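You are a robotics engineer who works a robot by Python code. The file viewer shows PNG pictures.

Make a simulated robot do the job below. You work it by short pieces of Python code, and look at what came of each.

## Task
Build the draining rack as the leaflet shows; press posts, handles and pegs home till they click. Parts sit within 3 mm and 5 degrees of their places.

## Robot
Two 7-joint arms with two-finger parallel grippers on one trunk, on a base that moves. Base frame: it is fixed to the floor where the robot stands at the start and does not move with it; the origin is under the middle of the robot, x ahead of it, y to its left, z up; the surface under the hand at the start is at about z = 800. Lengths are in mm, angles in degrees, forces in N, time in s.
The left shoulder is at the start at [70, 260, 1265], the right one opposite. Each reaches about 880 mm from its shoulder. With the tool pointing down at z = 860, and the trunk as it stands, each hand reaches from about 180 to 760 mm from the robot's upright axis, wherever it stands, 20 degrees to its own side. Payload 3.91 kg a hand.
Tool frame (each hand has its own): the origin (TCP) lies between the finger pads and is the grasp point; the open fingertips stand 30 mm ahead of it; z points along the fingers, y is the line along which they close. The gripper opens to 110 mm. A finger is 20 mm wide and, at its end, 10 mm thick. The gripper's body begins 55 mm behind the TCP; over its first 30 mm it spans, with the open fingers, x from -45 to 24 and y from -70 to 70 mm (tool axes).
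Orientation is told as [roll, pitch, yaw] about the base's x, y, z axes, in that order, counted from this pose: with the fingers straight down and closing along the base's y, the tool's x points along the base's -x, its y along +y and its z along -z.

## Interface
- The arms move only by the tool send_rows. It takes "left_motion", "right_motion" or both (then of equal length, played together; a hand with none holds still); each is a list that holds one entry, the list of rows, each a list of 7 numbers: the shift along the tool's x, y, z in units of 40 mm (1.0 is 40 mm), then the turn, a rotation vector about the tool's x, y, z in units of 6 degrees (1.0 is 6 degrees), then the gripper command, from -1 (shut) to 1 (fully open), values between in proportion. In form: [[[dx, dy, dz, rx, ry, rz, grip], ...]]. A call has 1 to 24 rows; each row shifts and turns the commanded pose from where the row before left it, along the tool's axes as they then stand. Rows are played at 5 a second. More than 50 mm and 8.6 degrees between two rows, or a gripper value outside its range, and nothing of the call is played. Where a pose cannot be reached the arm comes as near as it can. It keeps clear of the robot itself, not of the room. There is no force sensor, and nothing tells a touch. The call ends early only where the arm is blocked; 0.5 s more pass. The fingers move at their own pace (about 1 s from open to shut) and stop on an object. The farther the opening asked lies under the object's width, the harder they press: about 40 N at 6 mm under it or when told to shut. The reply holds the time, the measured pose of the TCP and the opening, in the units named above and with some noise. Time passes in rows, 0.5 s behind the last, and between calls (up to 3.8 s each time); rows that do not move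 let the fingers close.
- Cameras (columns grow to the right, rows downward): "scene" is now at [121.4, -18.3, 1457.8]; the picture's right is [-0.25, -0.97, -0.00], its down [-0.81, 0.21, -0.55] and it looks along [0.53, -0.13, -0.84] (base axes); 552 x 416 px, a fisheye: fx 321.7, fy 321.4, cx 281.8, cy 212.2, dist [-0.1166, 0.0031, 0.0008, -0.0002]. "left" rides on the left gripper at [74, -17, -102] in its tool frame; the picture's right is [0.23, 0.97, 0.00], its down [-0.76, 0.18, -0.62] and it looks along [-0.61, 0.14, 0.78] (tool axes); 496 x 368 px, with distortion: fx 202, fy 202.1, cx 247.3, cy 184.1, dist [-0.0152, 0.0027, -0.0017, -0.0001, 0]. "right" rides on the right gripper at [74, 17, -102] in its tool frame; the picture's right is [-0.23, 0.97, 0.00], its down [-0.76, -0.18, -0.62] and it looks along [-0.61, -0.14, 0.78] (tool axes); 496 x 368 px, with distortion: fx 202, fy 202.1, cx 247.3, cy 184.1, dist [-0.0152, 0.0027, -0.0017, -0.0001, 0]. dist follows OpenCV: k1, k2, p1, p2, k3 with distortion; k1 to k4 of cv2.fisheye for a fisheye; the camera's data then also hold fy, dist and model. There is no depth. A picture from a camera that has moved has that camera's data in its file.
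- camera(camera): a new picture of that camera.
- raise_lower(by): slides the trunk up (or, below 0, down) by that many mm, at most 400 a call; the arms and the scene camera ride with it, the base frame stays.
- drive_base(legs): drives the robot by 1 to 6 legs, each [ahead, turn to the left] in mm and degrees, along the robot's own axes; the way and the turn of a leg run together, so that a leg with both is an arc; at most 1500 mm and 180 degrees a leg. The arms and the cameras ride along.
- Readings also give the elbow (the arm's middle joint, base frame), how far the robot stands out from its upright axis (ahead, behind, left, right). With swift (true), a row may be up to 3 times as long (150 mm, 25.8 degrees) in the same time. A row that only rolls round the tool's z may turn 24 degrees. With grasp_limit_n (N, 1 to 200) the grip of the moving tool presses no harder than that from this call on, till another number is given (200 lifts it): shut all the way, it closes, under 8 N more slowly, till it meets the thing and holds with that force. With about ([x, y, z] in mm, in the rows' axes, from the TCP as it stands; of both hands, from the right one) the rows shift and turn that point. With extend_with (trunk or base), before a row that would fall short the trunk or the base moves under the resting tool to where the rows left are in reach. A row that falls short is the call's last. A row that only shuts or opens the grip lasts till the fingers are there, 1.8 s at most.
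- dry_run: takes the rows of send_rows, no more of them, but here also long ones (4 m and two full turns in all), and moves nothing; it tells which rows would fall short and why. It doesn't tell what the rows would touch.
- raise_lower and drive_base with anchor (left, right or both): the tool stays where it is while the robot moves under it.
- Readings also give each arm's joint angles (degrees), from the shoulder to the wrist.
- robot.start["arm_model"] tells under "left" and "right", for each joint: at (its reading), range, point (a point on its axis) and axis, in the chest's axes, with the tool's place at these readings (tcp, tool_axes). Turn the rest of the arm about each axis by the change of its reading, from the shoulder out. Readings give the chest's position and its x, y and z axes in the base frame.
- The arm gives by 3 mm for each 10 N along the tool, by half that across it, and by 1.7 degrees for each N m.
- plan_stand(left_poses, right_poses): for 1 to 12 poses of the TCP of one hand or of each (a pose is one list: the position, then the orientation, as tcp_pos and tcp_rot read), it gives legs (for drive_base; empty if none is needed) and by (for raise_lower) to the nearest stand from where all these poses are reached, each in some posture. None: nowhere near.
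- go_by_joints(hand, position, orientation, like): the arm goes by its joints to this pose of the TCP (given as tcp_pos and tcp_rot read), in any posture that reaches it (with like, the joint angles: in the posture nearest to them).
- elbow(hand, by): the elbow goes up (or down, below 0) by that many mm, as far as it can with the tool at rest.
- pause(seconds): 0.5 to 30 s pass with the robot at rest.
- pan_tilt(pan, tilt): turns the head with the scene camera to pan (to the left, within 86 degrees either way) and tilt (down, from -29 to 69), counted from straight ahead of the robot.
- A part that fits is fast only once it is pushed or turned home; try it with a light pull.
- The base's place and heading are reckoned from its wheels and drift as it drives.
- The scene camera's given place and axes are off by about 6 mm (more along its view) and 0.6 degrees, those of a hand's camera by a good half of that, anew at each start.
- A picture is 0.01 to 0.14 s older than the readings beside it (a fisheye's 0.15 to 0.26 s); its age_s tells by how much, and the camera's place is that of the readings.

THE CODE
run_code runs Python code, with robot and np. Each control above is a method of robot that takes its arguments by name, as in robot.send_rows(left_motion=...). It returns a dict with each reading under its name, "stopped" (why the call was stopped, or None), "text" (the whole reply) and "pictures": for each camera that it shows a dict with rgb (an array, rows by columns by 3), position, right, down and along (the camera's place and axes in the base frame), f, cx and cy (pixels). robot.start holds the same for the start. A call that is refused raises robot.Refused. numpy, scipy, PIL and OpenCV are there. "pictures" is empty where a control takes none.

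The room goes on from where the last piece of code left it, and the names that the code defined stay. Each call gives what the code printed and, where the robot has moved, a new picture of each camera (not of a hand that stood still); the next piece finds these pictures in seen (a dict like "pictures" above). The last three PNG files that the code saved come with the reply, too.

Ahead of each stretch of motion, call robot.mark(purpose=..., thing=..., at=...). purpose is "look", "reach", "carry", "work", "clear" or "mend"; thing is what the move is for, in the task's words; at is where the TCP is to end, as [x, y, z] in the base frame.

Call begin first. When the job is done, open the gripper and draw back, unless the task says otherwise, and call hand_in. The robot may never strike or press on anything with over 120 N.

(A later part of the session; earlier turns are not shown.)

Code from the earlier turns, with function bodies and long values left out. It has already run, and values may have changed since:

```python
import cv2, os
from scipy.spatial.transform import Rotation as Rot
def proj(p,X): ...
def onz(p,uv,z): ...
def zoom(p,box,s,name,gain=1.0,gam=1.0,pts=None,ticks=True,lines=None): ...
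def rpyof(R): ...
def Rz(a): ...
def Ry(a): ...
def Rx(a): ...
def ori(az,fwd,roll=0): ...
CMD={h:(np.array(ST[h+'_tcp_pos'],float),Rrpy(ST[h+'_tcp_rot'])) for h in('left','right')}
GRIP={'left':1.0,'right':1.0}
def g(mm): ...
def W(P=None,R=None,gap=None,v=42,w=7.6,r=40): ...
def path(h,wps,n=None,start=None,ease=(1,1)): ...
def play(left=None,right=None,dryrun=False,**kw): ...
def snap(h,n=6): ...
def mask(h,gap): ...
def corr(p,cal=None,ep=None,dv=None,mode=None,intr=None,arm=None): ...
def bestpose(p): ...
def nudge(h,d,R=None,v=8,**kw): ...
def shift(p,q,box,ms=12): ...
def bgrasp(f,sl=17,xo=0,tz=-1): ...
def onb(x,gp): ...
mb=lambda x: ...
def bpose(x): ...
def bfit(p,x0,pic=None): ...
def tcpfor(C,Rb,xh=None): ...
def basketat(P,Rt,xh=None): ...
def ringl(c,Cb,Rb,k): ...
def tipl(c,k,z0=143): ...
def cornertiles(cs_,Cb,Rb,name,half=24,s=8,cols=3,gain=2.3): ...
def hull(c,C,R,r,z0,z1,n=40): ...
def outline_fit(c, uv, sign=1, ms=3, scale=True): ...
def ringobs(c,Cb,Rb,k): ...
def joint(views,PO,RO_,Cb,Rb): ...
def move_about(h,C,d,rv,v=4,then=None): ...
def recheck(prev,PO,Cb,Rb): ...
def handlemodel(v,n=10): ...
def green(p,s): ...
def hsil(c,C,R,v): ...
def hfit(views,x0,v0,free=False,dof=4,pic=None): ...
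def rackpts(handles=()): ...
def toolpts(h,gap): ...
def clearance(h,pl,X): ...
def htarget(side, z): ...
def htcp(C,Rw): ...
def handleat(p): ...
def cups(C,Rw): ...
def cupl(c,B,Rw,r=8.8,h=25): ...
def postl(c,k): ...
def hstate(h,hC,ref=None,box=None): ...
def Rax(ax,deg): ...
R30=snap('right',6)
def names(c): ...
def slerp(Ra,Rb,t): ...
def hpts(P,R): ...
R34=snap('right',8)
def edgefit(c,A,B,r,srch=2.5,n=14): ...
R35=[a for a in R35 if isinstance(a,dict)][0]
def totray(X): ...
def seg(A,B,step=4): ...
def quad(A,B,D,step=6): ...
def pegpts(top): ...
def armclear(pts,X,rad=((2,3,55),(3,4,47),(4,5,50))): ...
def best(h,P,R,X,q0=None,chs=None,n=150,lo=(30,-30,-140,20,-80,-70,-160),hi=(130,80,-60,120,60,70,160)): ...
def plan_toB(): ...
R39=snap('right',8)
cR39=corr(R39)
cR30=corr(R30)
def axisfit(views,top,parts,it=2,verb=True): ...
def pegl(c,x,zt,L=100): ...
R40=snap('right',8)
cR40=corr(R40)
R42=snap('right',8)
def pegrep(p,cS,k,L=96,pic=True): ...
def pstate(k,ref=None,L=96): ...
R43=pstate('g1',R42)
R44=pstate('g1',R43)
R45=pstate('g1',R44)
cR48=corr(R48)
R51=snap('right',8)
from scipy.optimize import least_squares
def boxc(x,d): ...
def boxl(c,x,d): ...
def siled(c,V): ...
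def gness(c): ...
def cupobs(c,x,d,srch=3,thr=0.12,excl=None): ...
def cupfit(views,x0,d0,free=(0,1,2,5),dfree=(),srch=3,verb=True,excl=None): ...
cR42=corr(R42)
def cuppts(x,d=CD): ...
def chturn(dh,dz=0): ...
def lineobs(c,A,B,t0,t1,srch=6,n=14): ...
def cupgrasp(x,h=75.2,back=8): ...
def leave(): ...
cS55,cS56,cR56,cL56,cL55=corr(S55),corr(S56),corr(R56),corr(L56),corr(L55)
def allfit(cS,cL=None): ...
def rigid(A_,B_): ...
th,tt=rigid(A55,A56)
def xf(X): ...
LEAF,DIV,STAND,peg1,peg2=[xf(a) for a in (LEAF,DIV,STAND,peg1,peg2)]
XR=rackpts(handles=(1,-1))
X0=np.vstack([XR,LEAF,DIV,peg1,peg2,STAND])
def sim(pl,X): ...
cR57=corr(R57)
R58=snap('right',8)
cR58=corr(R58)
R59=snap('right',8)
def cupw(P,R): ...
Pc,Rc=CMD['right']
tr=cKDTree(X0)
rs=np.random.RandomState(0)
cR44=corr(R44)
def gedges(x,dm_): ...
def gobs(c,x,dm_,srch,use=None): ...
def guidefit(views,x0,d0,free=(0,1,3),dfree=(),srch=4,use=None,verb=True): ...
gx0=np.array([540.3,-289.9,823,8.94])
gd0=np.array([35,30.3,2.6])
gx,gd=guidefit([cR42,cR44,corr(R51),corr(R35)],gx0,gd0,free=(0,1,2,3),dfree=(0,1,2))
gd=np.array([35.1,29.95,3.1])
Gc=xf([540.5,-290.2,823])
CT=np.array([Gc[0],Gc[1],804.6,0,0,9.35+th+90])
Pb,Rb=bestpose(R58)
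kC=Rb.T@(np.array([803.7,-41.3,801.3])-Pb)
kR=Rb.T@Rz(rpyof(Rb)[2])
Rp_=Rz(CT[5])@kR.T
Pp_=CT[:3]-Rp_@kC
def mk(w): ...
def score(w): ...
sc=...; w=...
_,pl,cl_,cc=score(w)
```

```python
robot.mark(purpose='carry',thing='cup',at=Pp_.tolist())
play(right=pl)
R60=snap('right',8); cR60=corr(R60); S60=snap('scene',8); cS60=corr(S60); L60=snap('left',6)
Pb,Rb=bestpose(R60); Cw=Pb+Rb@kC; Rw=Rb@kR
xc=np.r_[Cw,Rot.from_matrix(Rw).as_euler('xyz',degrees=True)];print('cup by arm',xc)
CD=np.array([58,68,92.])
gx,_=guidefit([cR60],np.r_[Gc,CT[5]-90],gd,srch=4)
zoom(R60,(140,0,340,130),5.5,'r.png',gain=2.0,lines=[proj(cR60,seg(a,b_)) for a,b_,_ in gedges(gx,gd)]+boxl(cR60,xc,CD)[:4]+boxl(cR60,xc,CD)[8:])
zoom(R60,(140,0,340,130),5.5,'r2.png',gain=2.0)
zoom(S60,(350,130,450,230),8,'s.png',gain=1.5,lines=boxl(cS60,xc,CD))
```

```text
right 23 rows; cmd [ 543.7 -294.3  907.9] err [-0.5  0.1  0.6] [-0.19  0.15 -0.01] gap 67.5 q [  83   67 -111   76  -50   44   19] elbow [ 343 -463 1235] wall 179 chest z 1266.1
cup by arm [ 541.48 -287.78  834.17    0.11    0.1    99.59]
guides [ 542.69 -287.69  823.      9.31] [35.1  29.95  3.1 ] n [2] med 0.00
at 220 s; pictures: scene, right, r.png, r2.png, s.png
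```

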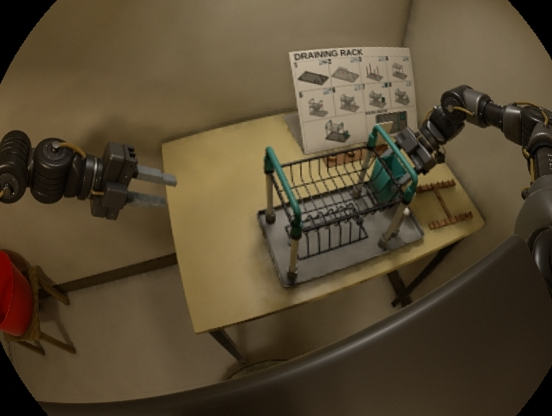

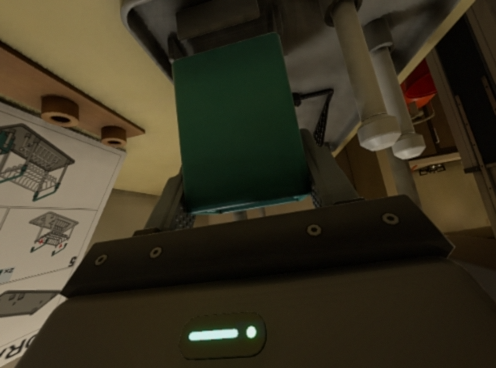

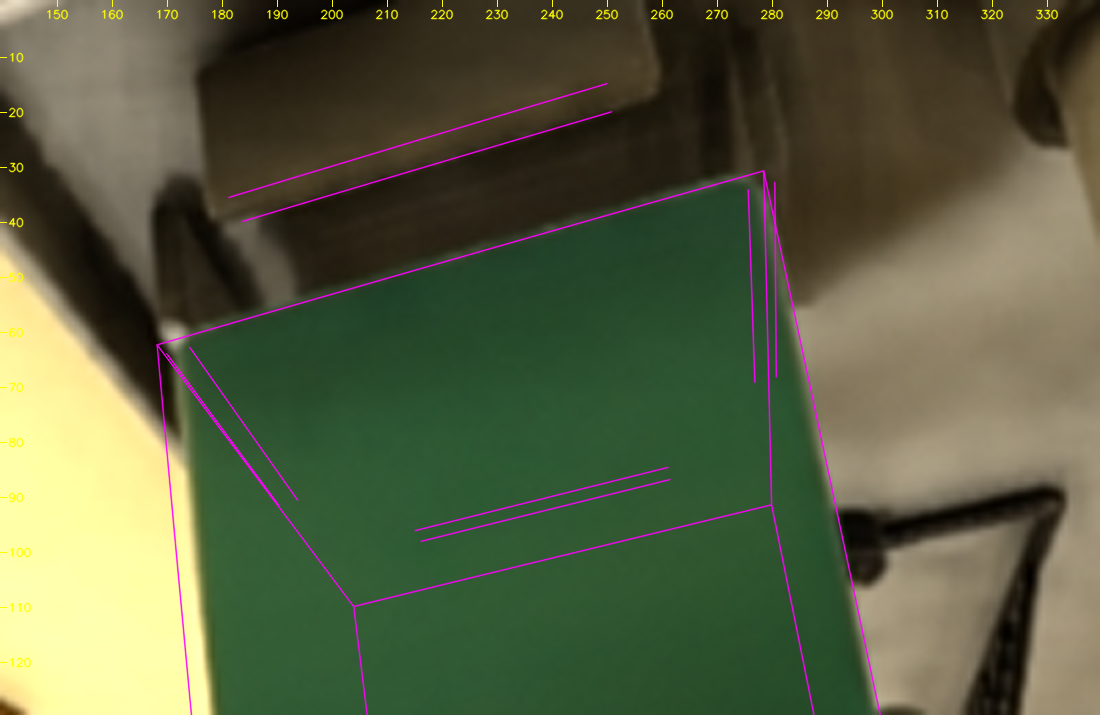

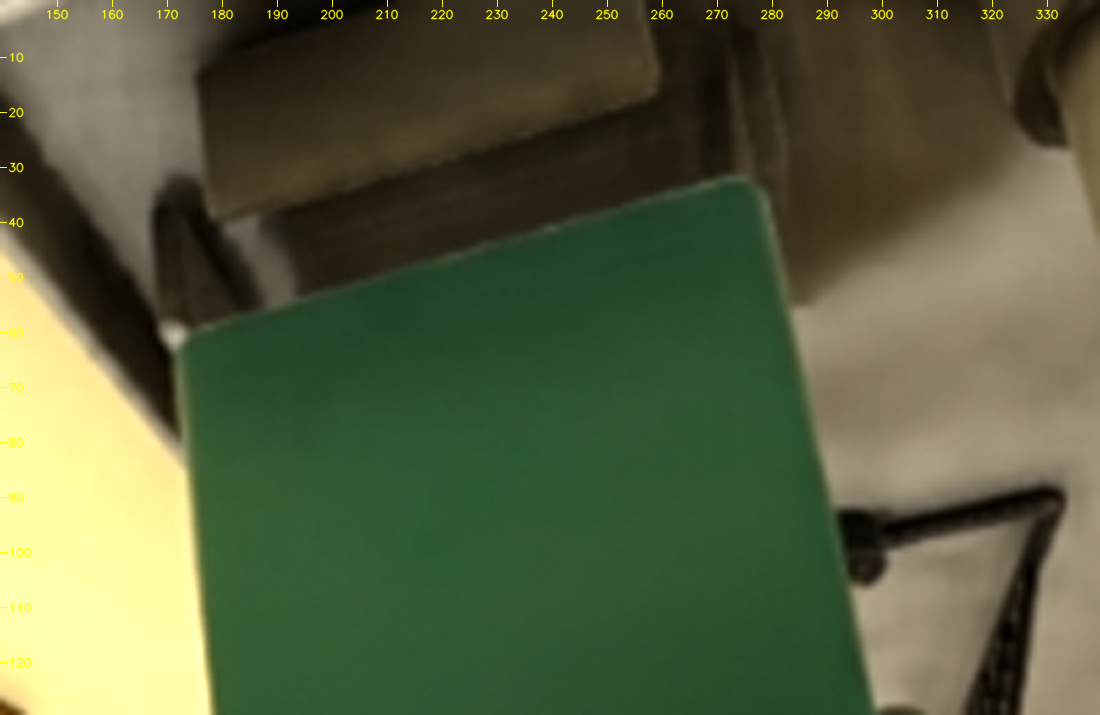

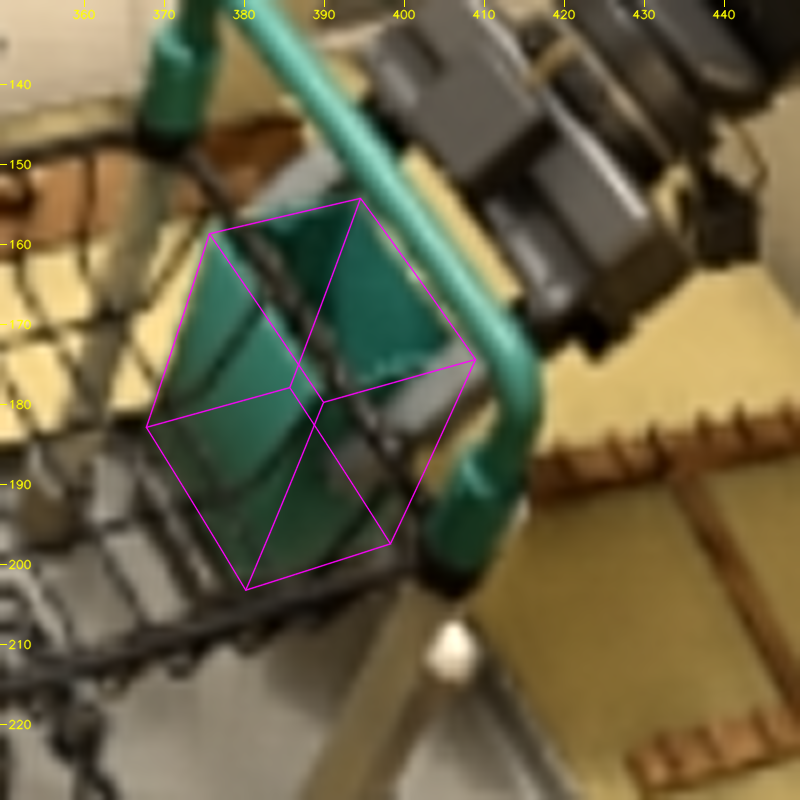

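```python
def octc(x,d):
    D_,W_,H_,c_3=d;R=Rz(x[5])@Ry(x[4])@Rx(x[3]);a,b_=D_/2,W_/2
    ring=[(-a,-b_+c_3),(-a+c_3,-b_),(a-c_3,-b_),(a,-b_+c_3),(a,b_-c_3),(a-c_3,b_),(-a+c_3,b_),(-a,b_-c_3)]
    return np.array([[p,q_,z] for z in (0,H_) for p,q_ in ring])@R.T+x[:3]
OE=[(i,(i+1)%8) for i in range(8)]+[(8+i,8+(i+1)%8) for i in range(8)]+[(i,i+8) for i in range(8)]
OF=[tuple(range(8)),tuple(range(8,16))]+[(i,(i+1)%8,8+(i+1)%8,8+i) for i in range(8)]
def osil(c,V):
    ctr=V.mean(0);fr=[]
    for f_ in OF:
        n_=np.cross(V[f_[1]]-V[f_[0]],V[f_[2]]-V[f_[1]]);n_*=np.sign(n_@(V[f_[0]]-ctr));fr.append(n_@(c['position']-V[f_[0]])>0)
    return [(a,b_) for a,b_ in OE if sum(fr[i] for i,f_ in enumerate(OF) if a in f_ and b_ in f_)==1 and np.linalg.norm(V[a]-V[b_])>10]
def oobs(c,x,d,srch,nobottom):
    V=octc(x,d);O=[];uc=proj(c,V.mean(0)[None])[0]
    im=(c['rgbf'] if 'rgbf' in c else c['rgb']).astype(np.float32);lin=(im/255)**2.2
    G_=lin[...,1]-lin[...,0]
    m=cv2.dilate(mask(c['name'],c.get('gap',110)),np.ones((5,5),np.uint8)) if c['name']!='scene' else None
    s=np.arange(-srch-2.5,srch+2.51,0.1)
    for a,b_ in osil(c,V):
        if nobottom and a<8 and b_<8: continue
        for t_ in np.linspace(0.08,0.92,12):
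            X=V[a]+t_*(V[b_]-V[a]);u0,u1=proj(c,np.array([X,X+0.02*(V[b_]-V[a])]))
            if not(srch+3<u0[0]<im.shape[1]-srch-3 and srch+3<u0[1]<im.shape[0]-srch-3): continue
            if m is not None and m[int(u0[1]),int(u0[0])]: continue
            n_=np.array([(u1-u0)[1],-(u1-u0)[0]]);n_/=np.linalg.norm(n_)
            if n_@(u0-uc)<0:n_=-n_
            p_=(u0+s[:,None]*n_).astype(np.float32)
            I=cv2.remap(im,p_[None,:,0],p_[None,:,1],cv2.INTER_CUBIC)[0]
            gg=I[:,1]-I[:,0]
            if gg[:10].mean()-gg[-10:].mean()<8: continue
            dd=-np.gradient(cv2.GaussianBlur(gg[None],(0,0),5)[0]);i=np.argmax(dd*(np.abs(s)<=srch))
            O.append((a,b_,t_,u0+s[i]*n_,n_))
    return O
def ofit(items,x0,d0,free,dfree,srch=4):
    """items: (camera, transform function of x, skip bottom)"""
    x=np.array(x0,float);d=np.array(d0,float)
    for it in range(4):
        OO=[oobs(c,tf(x),d,srch if it<2 else 2.5,nb) for c,tf,nb in items]
        def res(v):
            xx=x.copy();dd=d.copy();xx[list(free)]=v[:len(free)];dd[list(dfree)]=v[len(free):];r=[]
            for (c,tf,nb),O in zip(items,OO):
                if not O: continue
                V=octc(tf(xx),dd);uv=proj(c,np.array([V[a]+t_*(V[b_]-V[a]) for a,b_,t_,_,_ in O]))
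                r+=list(np.sum((uv-np.array([o[3] for o in O]))*np.array([o[4] for o in O]),1))
            return np.array(r)
        s_=least_squares(res,np.r_[x[list(free)],d[list(dfree)]],loss='soft_l1',f_scale=0.3)
        x[list(free)]=s_.x[:len(free)];d[list(dfree)]=s_.x[len(free):]
    print(x.round(2),d.round(2),[len(O) for O in OO],'med %.2f'%np.median(np.abs(s_.fun)));return x,d
P59,R59_=bestpose(R59);P60,R60_=bestpose(R60)
def carry(x,Pa=P59,Ra=R59_,Pz=P60,Rz_=R60_):
    M=Rz_@Ra.T;return np.r_[Pz+M@(x[:3]-Pa),Rot.from_matrix(M@Rz(x[5])@Ry(x[4])@Rx(x[3])).as_euler('xyz',degrees=True)]
idt=lambda x:x
xo=np.array([803.7,-41.3,801.3,0,0,-9.7])
xo1,do1=ofit([(cR56,idt,1),(cR57,idt,1),(cR58,idt,1),(cS56,idt,1),(cR60,carry,0)],xo,[58,68.3,92,2.5],(0,1,2,5),(0,2,3))
xo2,do2=ofit([(cR56,idt,1),(cR57,idt,1),(cR58,idt,1),(cS56,idt,1),(cR60,carry,0)],xo,[58,68.3,92,2.5],(0,1,2,5),(0,1,2,3))
print('carried',carry(xo1).round(2),carry(xo2).round(2))
xo3,_=ofit([(cR60,idt,0)],carry(xo1),do1,(0,1,2,3,4,5),())
xo4,_=ofit([(cR60,idt,0)],carry(xo1),do1,(0,1,2),())
tg=lambda X:(np.ravel(X)-Gc)@Rz(CT[5]-90)
print('near guide ends',tg(onz(cR60,(178.3,40.3),823)),tg(onz(cR60,(259.6,16.9),823)))
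print('side tops',tg(onz(cR60,(171,59.5),823)),tg(onz(cR60,(278.6,25),823)))
for x_ in (xc,carry(xo1),carry(xo2),xo3,xo4): print(tg(x_[:3]).round(2))
zoom(R60,(160,0,300,80),8,'r.png',gain=3.5,pts=np.array([(178.3,40.3),(259.6,16.9),(171,59.5),(278.6,25)]))
```

```text
[804.41 -41.64 799.34   0.     0.    -9.34] [55.79 68.3  94.77  3.65] [48, 60, 51, 60, 50] med 0.31
[804.16 -41.47 799.58   0.     0.    -9.7 ] [55.71 66.81 94.64  1.92] [48, 60, 52, 60, 53] med 0.20
carried [ 541.19 -287.5   832.49    0.11    0.1    99.78] [ 541.11 -287.79  832.73    0.11    0.11   99.42]
[ 541.41 -287.21  832.36    0.     -0.13   99.44] [55.79 68.3  94.77  3.65] [50] med 0.10
[ 541.3  -287.42  832.45    0.11    0.1    99.78] [55.79 68.3  94.77  3.65] [50] med 0.10
near guide ends [ 23.93 -30.78   0.  ] [-26.4  -30.08   0.  ]
side tops [ 35.48 -19.25   0.  ] [-37.25 -21.53   0.  ]
[-1.21  0.04 11.17]
[-1.45  0.38  9.49]
[-1.58  0.1   9.73]
[-1.18  0.62  9.36]
[-1.33  0.43  9.45]
at 220 s; pictures: r.png
```

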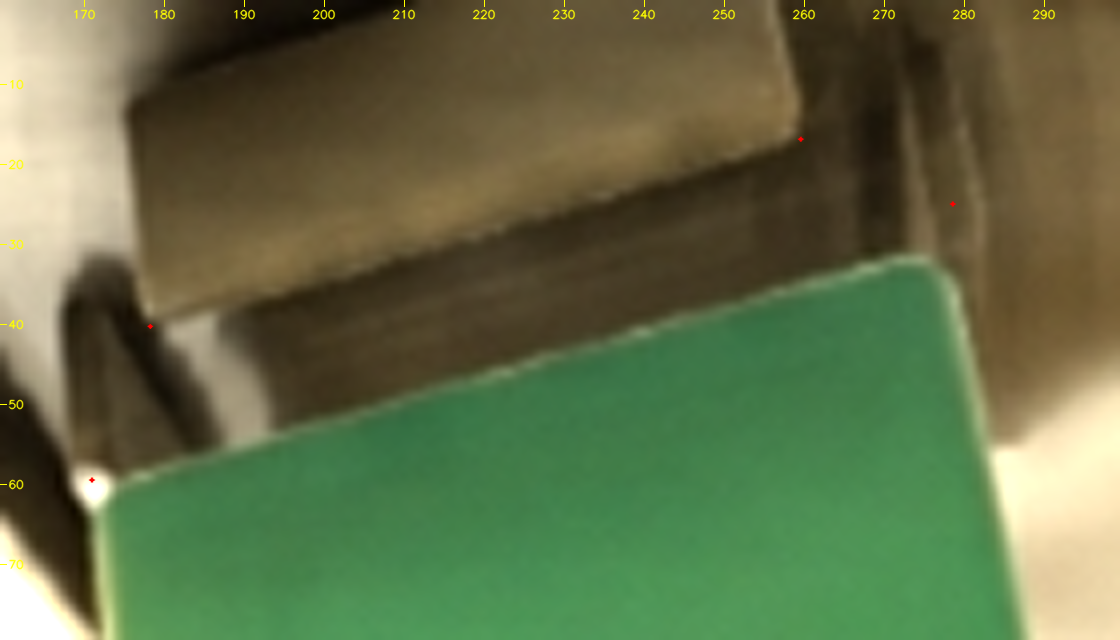

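```python
Pc,Rc=CMD['right'];dv_=Rz(CT[5]-90)@[0.2,-0.7,0]
Rn=Rz(-0.35)@Rc
robot.mark(purpose='carry',thing='cup',at=(Pc+dv_-[0,0,28]).tolist())
play(right=path('right',[W(Pc+dv_+[0,0,-6],Rn,v=6,r=2),W(Pc+dv_+[0,0,-16],Rn,v=4)]))
R61=snap('right',8); cR61=corr(R61)
Pb,Rb=bestpose(R61);print('give',(Pb-CMD['right'][0]).round(1),'cup slip px',shift(R60,R61,(170,70,310,150),ms=6))
zoom(R61,(140,0,340,130),5.5,'r.png',gain=3.0)
```

```text
right 6 rows; cmd [ 544.  -295.   891.9] err [-0.7  2.1  0.2] [-0.29  0.13  0.34] gap 67.5 q [  80   66 -111   74  -48   44   18] elbow [ 346 -459 1227] wall 182 chest z 1266.1
give [-1.1  0.9  0.4] cup slip px (array([0.63, 6.  ]), 0.87)
at 221 s; pictures: scene, right, r.png
```

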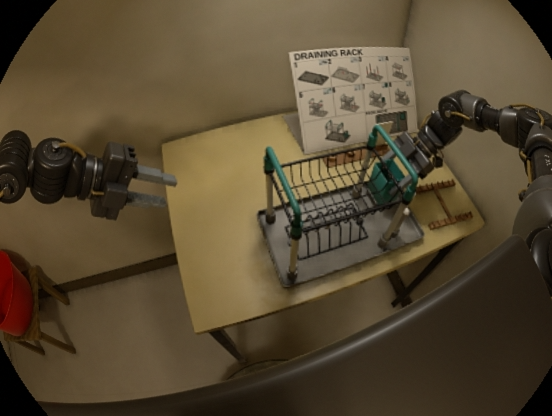

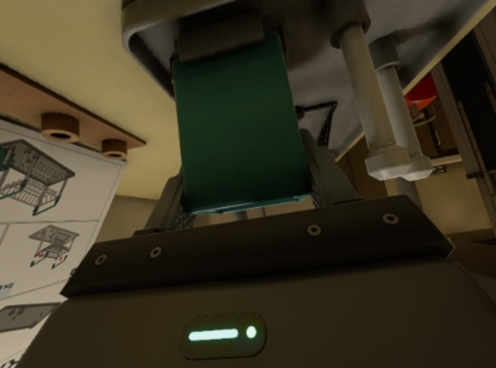

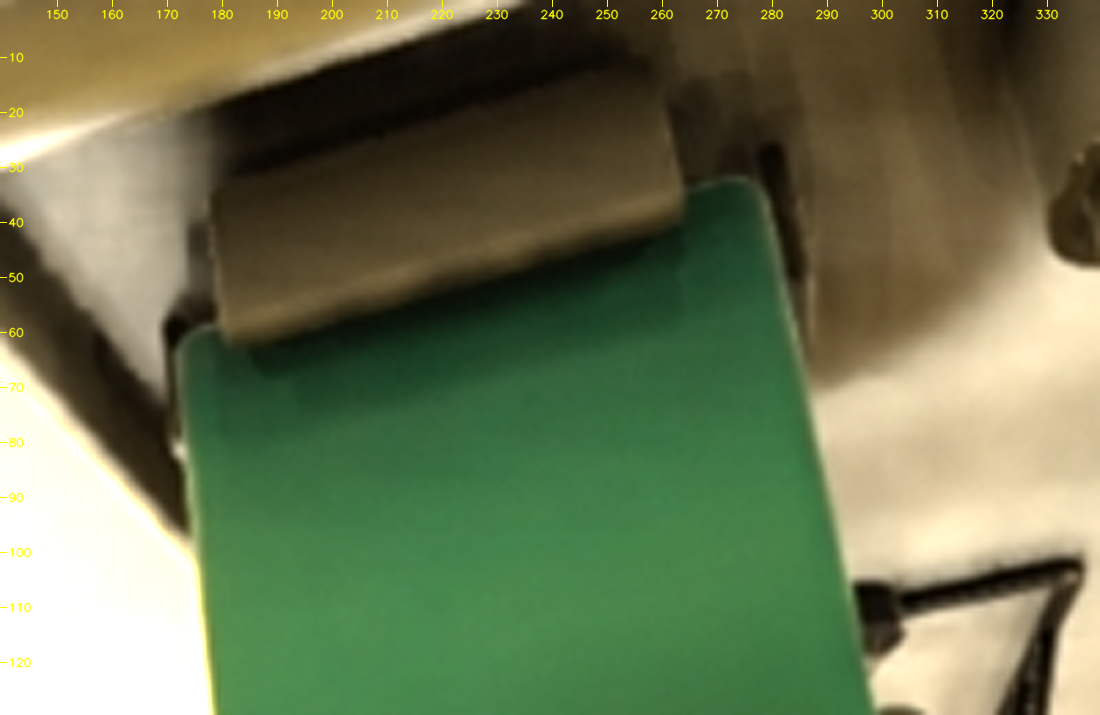

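```python
nudge('right',[0,0,-14.5],v=4.5)
R62=snap('right',8); cR62=corr(R62)
Pb,Rb=bestpose(R62);print('give',(Pb-CMD['right'][0]).round(1),'tcp z',Pb[2],'rim px',shift(R60,R62,(186,186,312,214),ms=5))
zoom(R62,(140,0,340,230),4.5,'r.png',gain=2.5)
```

```text
right 5 rows; cmd [ 544.  -295.   877.4] err [0.3 1.7 3.5] [0.02 0.11 0.37] gap 67.5 q [  78   65 -111   72  -46   45   18] elbow [ 351 -458 1217] wall 183 chest z 1265.6
give [-0.1  0.9  3.1] tcp z 880.5586821130794 rim px (array([0.1 , 0.01]), 1.0)
at 222 s; pictures: scene, right, r.png
```

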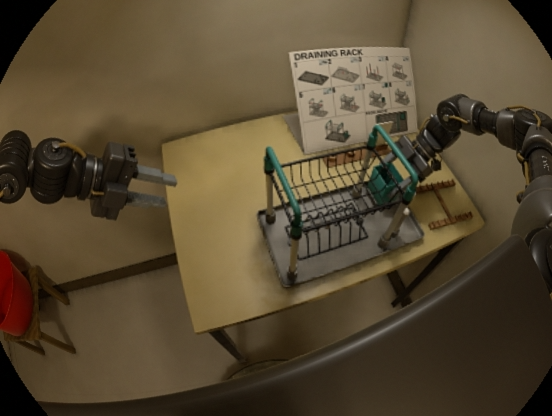

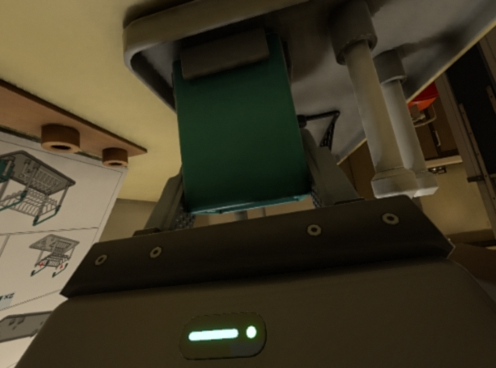

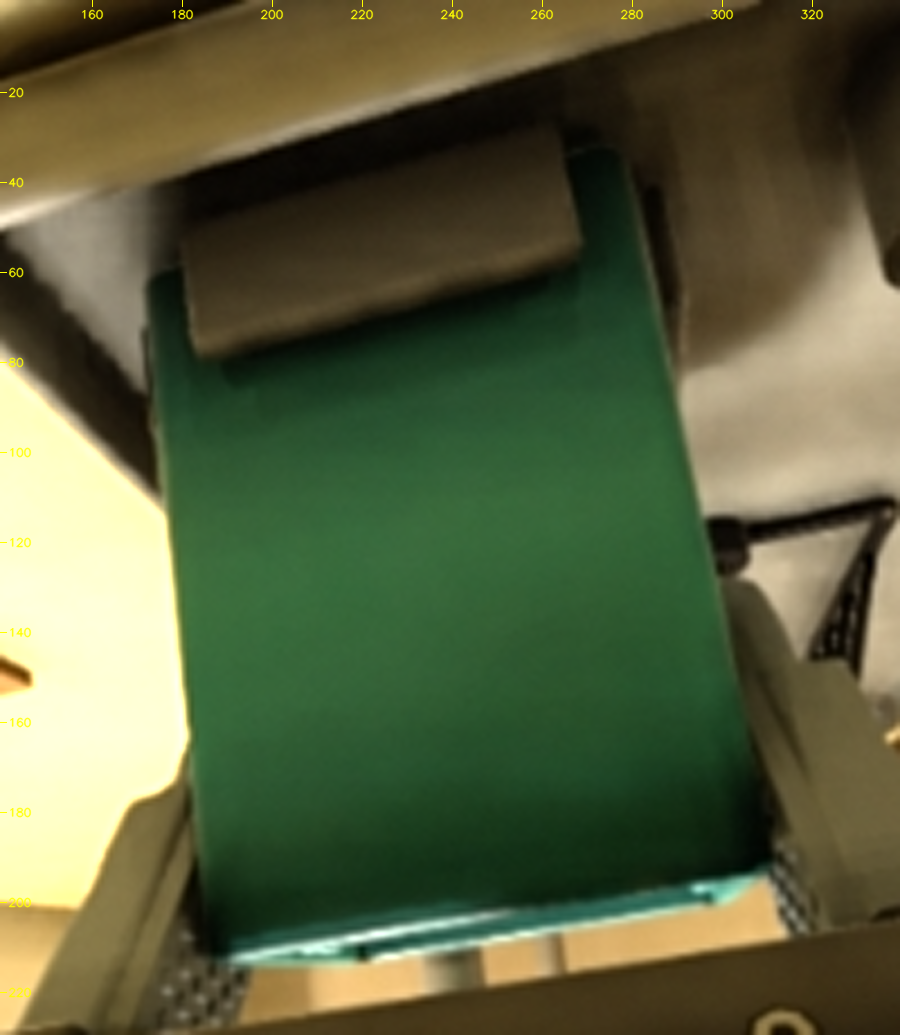

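```python
zoom(R39,(40,0,200,130),6.5,'r.png',gain=1.8)
zoom(R30,(400,125,496,240),8,'r2.png',gain=1.4)
zoom(R40,(0,0,190,190),5,'r3.png',gain=2.0)
```

```text
at 222 s; pictures: r.png, r2.png, r3.png
```

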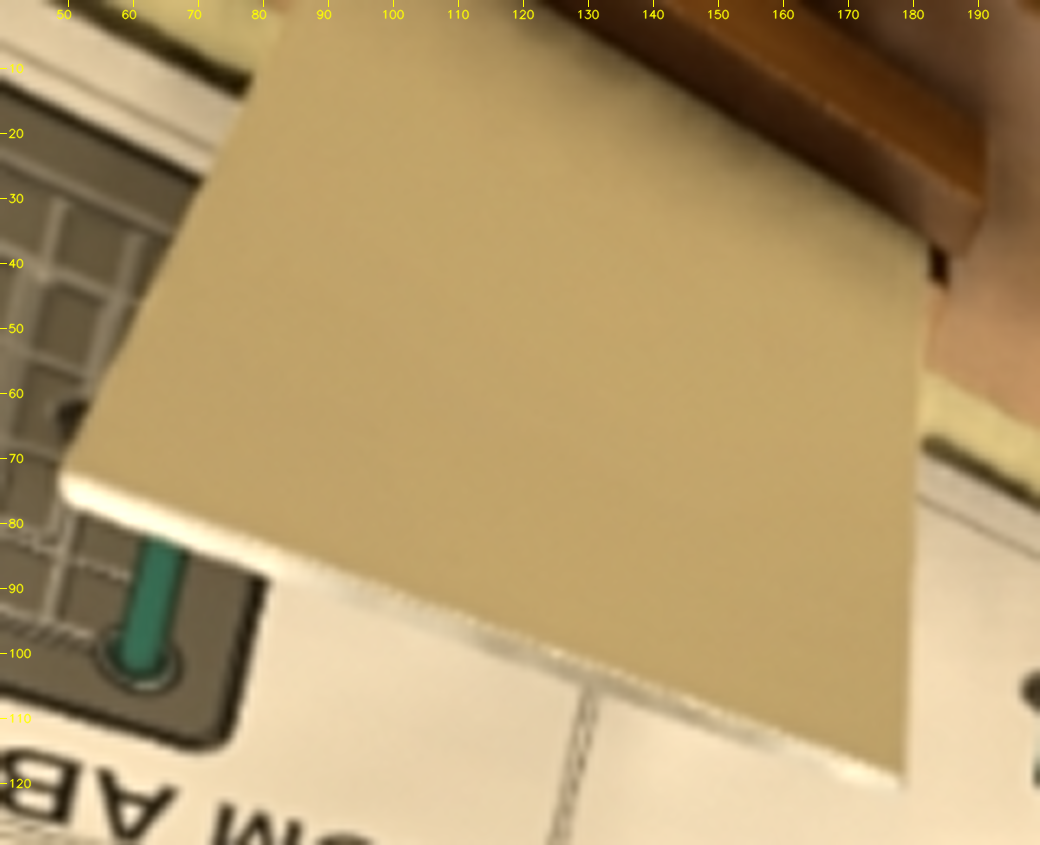

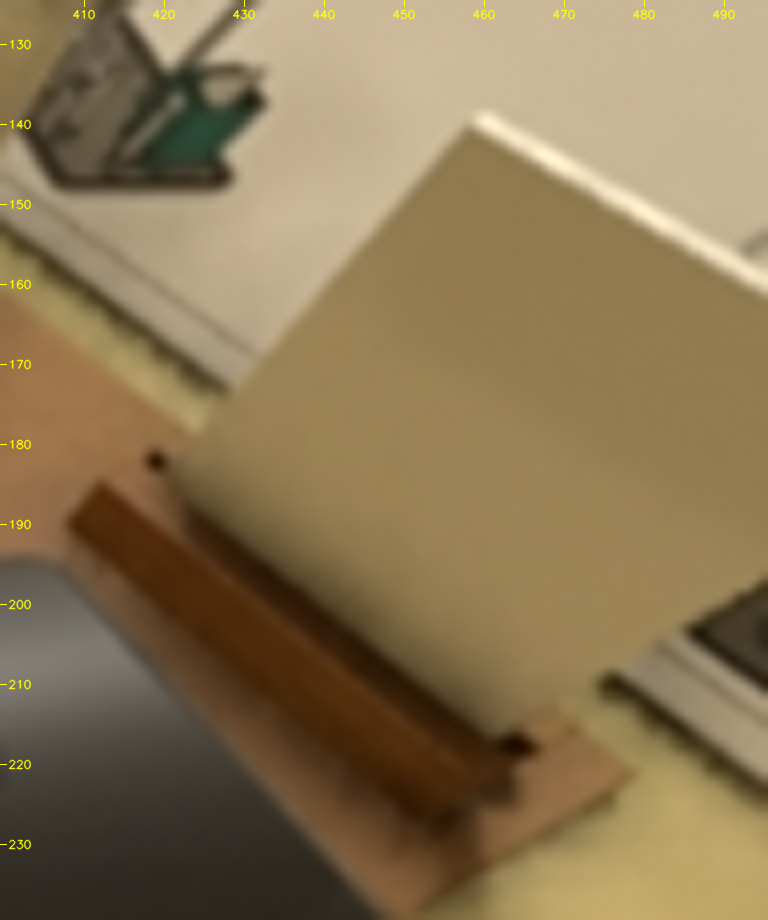

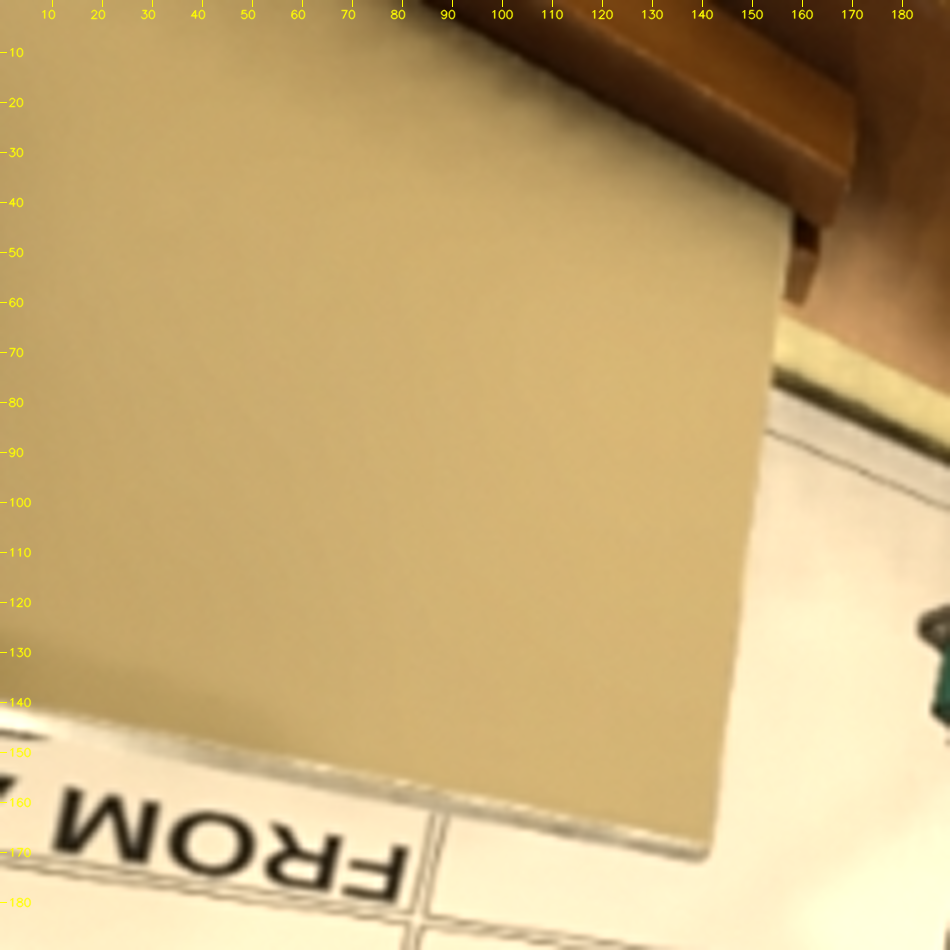

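```python
def plc(x,Wd,L=110,face=-1.5):
    """x: top centre, roll(about normal), lean, yaw; normal = local x; returns TL,TR,BR,BL of the near face"""
    R=Rz(x[5])@Ry(x[4])@Rx(x[3])
    return np.array([[face,Wd/2,0],[face,-Wd/2,0],[face,-Wd/2,-L],[face,Wd/2,-L]])@R.T+x[:3]
def pobs(c,x,Wd,L,edges,srch):
    V=plc(x,Wd,L);O=[];uc=proj(c,V.mean(0)[None])[0]
    im=(c['rgbf'] if 'rgbf' in c else c['rgb']).astype(np.float32)
    m=cv2.dilate(mask(c['name'],c.get('gap',110)),np.ones((5,5),np.uint8)) if c['name']!='scene' else None
    s=np.arange(-srch-2,srch+2.01,0.1)
    for a,(t0,t1) in edges.items():
        b_=(a+1)%4
        for t_ in np.linspace(t0,t1,14):
            X=V[a]+t_*(V[b_]-V[a]);u0,u1=proj(c,np.array([X,X+0.02*(V[b_]-V[a])]))
            if not(srch+3<u0[0]<im.shape[1]-srch-3 and srch+3<u0[1]<im.shape[0]-srch-3): continue
            if m is not None and m[int(u0[1]),int(u0[0])]: continue
            n_=np.array([(u1-u0)[1],-(u1-u0)[0]]);n_/=np.linalg.norm(n_)
            if n_@(u0-uc)<0:n_=-n_
            p_=(u0+s[:,None]*n_).astype(np.float32)
            I=cv2.remap(im,p_[None,:,0],p_[None,:,1],cv2.INTER_CUBIC)[0]
            df=np.linalg.norm(I-I[:8].mean(0),axis=1)
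            dd=np.gradient(cv2.GaussianBlur(df[None],(0,0),4)[0]);dd=dd*(np.abs(s)<=srch);i=np.argmax(dd)
            if dd[i]<0.5: continue
            O.append((a,b_,t_,u0+s[i]*n_,n_))
    return O
def pfit(items,x0,Wd,L=110,free=(0,1,2,4,5),fw=True,fl=False,srch=5):
    x=np.array(x0,float)
    for it in range(5):
        OO=[pobs(c,tf(x),Wd,L,ed,srch if it<2 else 2.5) for c,tf,ed in items]
        def unp(v):
            xx=x.copy();xx[list(free)]=v[:len(free)];r=list(v[len(free):])
            w_=r.pop(0) if fw else Wd;l_=r.pop(0) if fl else L;return xx,w_,l_
        def res(v):
            xx,w_,l_=unp(v);r=[]
            for (c,tf,ed),O in zip(items,OO):
                if not O: continue
                V=plc(tf(xx),w_,l_);uv=proj(c,np.array([V[a]+t_*(V[b_]-V[a]) for a,b_,t_,_,_ in O]))
                r+=list(np.sum((uv-np.array([o[3] for o in O]))*np.array([o[4] for o in O]),1))
            return np.array(r)
        s_=least_squares(res,np.r_[x[list(free)],[Wd] if fw else [],[L] if fl else []],loss='soft_l1',f_scale=0.3)
        x,Wd,L=unp(s_.x)
    print('plate',x.round(2),'W %.2f L %.2f'%(Wd,L),[len(O) for O in OO],'med %.2f'%np.median(np.abs(s_.fun)));return x,Wd,L
ED={0:(.05,.95),1:(.03,.8),3:(.2,.97)}
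dx0=np.array([711.3,-342.35,915.9,0,0,8.6])
dX,dW,_=pfit([(cR39,idt,ED),(cR40,idt,ED),(cR30,idt,ED),(cR48,idt,ED)],dx0,60,srch=7)
dX,dW,_=pfit([(cR39,idt,ED),(cR40,idt,ED),(cR30,idt,ED),(cR48,idt,ED)],dX,dW,srch=3)
def pll(c,x,Wd,L=110):
    V=plc(x,Wd,L);return [proj(c,seg(V[i],V[(i+1)%4])) for i in range(4)]
zoom(R39,(40,0,200,130),5,'r.png',gain=1.8,lines=pll(cR39,dX,dW))
zoom(R30,(400,125,496,240),6,'r2.png',gain=1.4,lines=pll(cR30,dX,dW))
```

```text
plate [ 710.94 -344.04  917.11    0.     -0.86   11.85] W 60.65 L 110.00 [37, 22, 26, 10] med 0.41
plate [ 710.93 -344.03  917.11    0.     -0.83   11.84] W 60.65 L 110.00 [37, 22, 27, 10] med 0.35
at 222 s; pictures: r.png, r2.png
```

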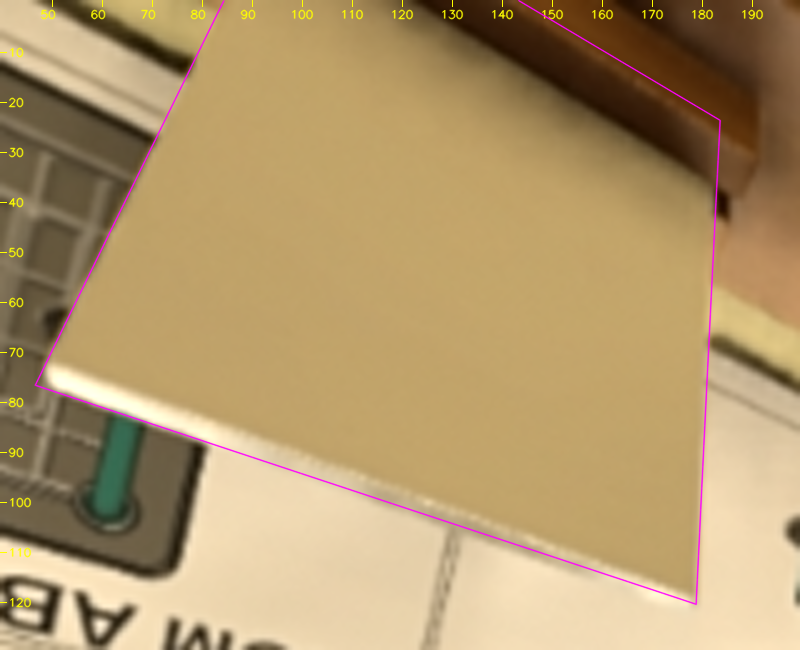

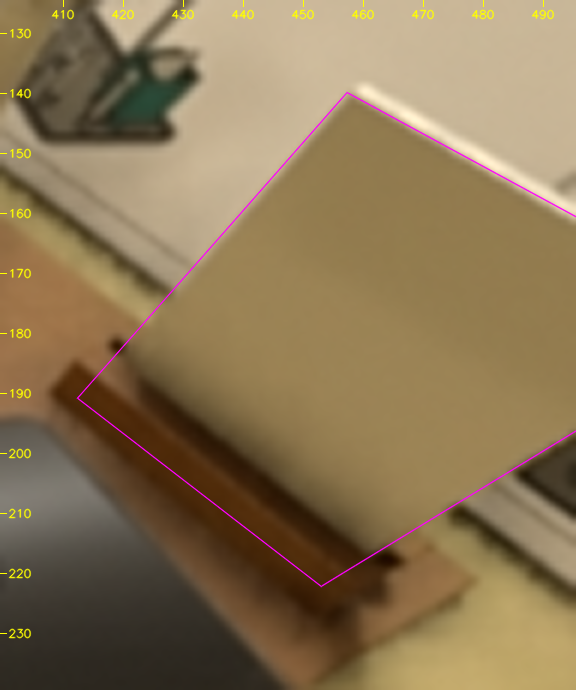

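```python
dX,dW,_=pfit([(cR39,idt,ED),(cR40,idt,ED),(cR30,idt,ED),(cR48,idt,ED)],[711,-344,914.5,0,0,9.5],59.5,srch=5)
zoom(R39,(40,0,200,130),5,'r.png',gain=1.8,lines=pll(cR39,dX,dW))
DX=np.r_[xf(dX[:3]),dX[3],dX[4],dX[5]+th];print(DX)
Pb,Rb=bestpose(R62); xcup=carry(xo2,Pz=Pb,Rz_=Rb);print('cup now',xcup.round(2),'top',xcup[2]+do2[2])
CD=np.array([57,68,94.])
X1=np.vstack([XR,LEAF,peg1,peg2,STAND,cuppts(xcup,CD)])
def dgrasp(x,tau,p=12,contact=15):
    R=ori(x[5],tau,0);t_=np.radians(tau)
    low=-(10/np.sin(t_)+p/np.tan(t_))
    return x[:3]+Rz(x[5])@[-p,0,-contact-low],R
for tau in (52,60,68):
    P,R=dgrasp(DX,tau);t_=np.radians(tau)
    print(tau,P,'lowest corner below top %.1f'%(DX[2]-(P[2]-30*np.cos(t_)-10*np.sin(t_))))
    print('   pick',clearance('right',[(P-R[:,2]*d,R,g(76)) for d in (60,40,20,0)]+[(P+[0,0,d],R,g(60)) for d in (20,40)],X1),best('right',P,R,X1))
    P,R=dgrasp(np.r_[xcup[:2],921,0,0,xcup[5]],tau)
    print('   place',clearance('right',[(P+[0,0,d],R,g(60)) for d in (100,70,40,20,0)]+[(P-R[:,2]*d,R,g(70)) for d in (0,30,60)],X1),best('right',P,R,X1),'|',best('right',P+[0,0,100],R,X1))
```

```text
plate [ 710.95 -344.03  917.11    0.     -0.84   11.83] W 60.64 L 110.00 [37, 22, 27, 10] med 0.40
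[ 713.33 -340.81  917.11    0.     -0.84   12.05]
cup now [ 542.53 -287.2   804.8     0.01   -0.1    99.43] top 899.4447829645503
52 [ 701.6  -343.31  924.18] lowest corner below top 19.3
   pick [(78, 55), (78, 44), (78, 34), (75, 27), (85, 40), (95, 57)] m57 [ 39  69 -55  87 -20 -18  84] elbow [ 289. -483. 1151.] wall 167 arm [218, 136, 103]
   place [(47, 104), (47, 94), (42, 84), (23, 67), (3, 53), (3, 53), (21, 82), (38, 112)] m35 [  81   67 -111   70  -49   58   15] elbow [ 344. -464. 1228.] wall 160 arm [223, 185, 148] | m26 [ 102   71 -119   78  -58   58   19] elbow [ 324. -481. 1282.] wall 160 arm [261, 232, 196]
60 [ 701.6  -343.31  920.59] lowest corner below top 20.2
   pick [(64, 33), (64, 28), (65, 25), (71, 24), (84, 26), (94, 38)] m57 [ 33  69 -55  87  -6 -16  80] elbow [ 277. -486. 1140.] wall 166 arm [221, 116, 81]
   place [(46, 110), (46, 101), (42, 75), (22, 59), (2, 47), (2, 47), (17, 76), (33, 103)] m37 [  76   65 -110   63  -46   68   13] elbow [ 350. -456. 1211.] wall 145 arm [209, 189, 141] | m29 [  96   70 -117   74  -55   67   18] elbow [ 328. -479. 1268.] wall 145 arm [253, 228, 202]
68 [ 701.6  -343.31  917.74] lowest corner below top 19.9
   pick [(49, 26), (49, 25), (53, 24), (64, 23), (76, 24), (90, 26)] m59 [ 47  70 -86  85  17 -15  84] elbow [ 294. -483. 1159.] wall 166 arm [220, 89, 57]
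   place [(45, 116), (45, 91), (42, 66), (22, 52), (2, 43), (2, 43), (13, 64), (28, 76)] m36 [  72   63 -111   58  -38   79   17] elbow [ 354. -449. 1194.] wall 134 arm [195, 171, 126] | m33 [  89   69 -114   69  -51   76   17] elbow [ 333. -475. 1252.] wall 134 arm [243, 224, 201]
at 222 s; pictures: r.png
```

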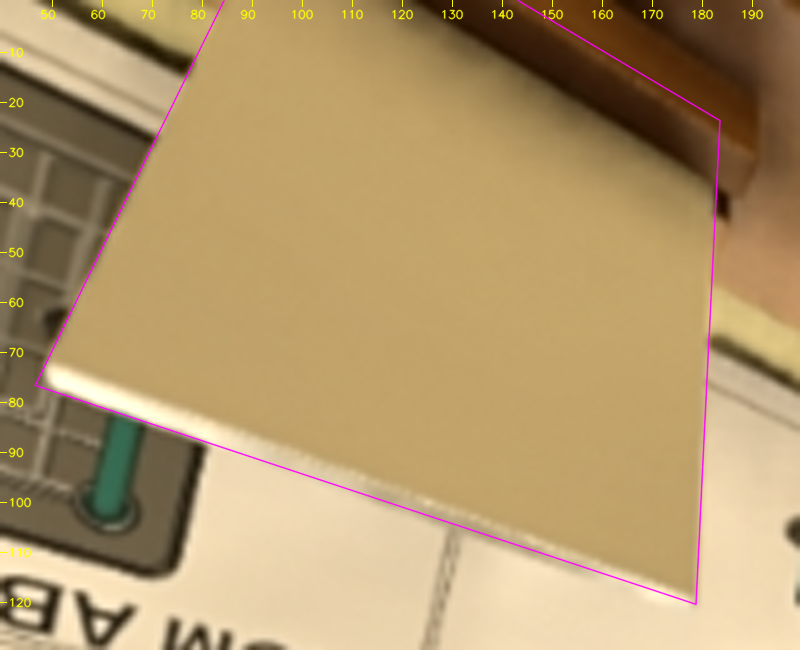

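```python
Pc,Rc=CMD['right']
Pn=Pc+[0,0.6,2.5]
Pw=Pn-Rc[:,2]*62+[6,0,45]
st=(Pn,Rc,g(77))
pl=[st]+path('right',[W(Pn-Rc[:,2]*62,Rc,77,v=24,r=22),W(Pw,Rc,77,v=30)],start=st)
X1=np.vstack([XR,LEAF,peg1,peg2,STAND,DIV])
print(clearance('right',pl,X1))
robot.mark(purpose='clear',thing='cup',at=Pw.tolist())
play(right=[(Pn,Rc,GRIP['right'])]+pl)
R63=snap('right',8); cR63=corr(R63); S63=snap('scene',8); cS63=corr(S63)
def octl(c,x,d):
    V=octc(x,d);return [proj(c,seg(V[a],V[b_],6)) for a,b_ in OE]
xcup2,_=ofit([(cR63,idt,1)],xcup,do2,(0,1,5),())
zoom(R63,(170,20,330,150),7,'r.png',gain=2.2,lines=octl(cR63,xcup2,do2)[8:16])
zoom(R63,(170,20,330,150),7,'r2.png',gain=2.2)
zoom(S63,(350,130,450,230),8,'s.png',gain=1.5)
```

```text
[(9, 20), (9, 28), (9, 45), (12, 66), (18, 89), (32, 106), (41, 114)]
right 8 rows; cmd [ 556.5 -335.5  970.9] err [1.3 0.8 0.3] [ 0.13  0.05 -0.29] gap 76.5 q [  93   67 -115   69  -63   51   10] elbow [ 344 -464 1264] wall 177 chest z 1264.6
[ 542.59 -287.18  804.8     0.01   -0.1    98.99] [55.71 66.81 94.64  1.92] [58] med 0.10
at 225 s; pictures: scene, right, r.png, r2.png, s.png
```

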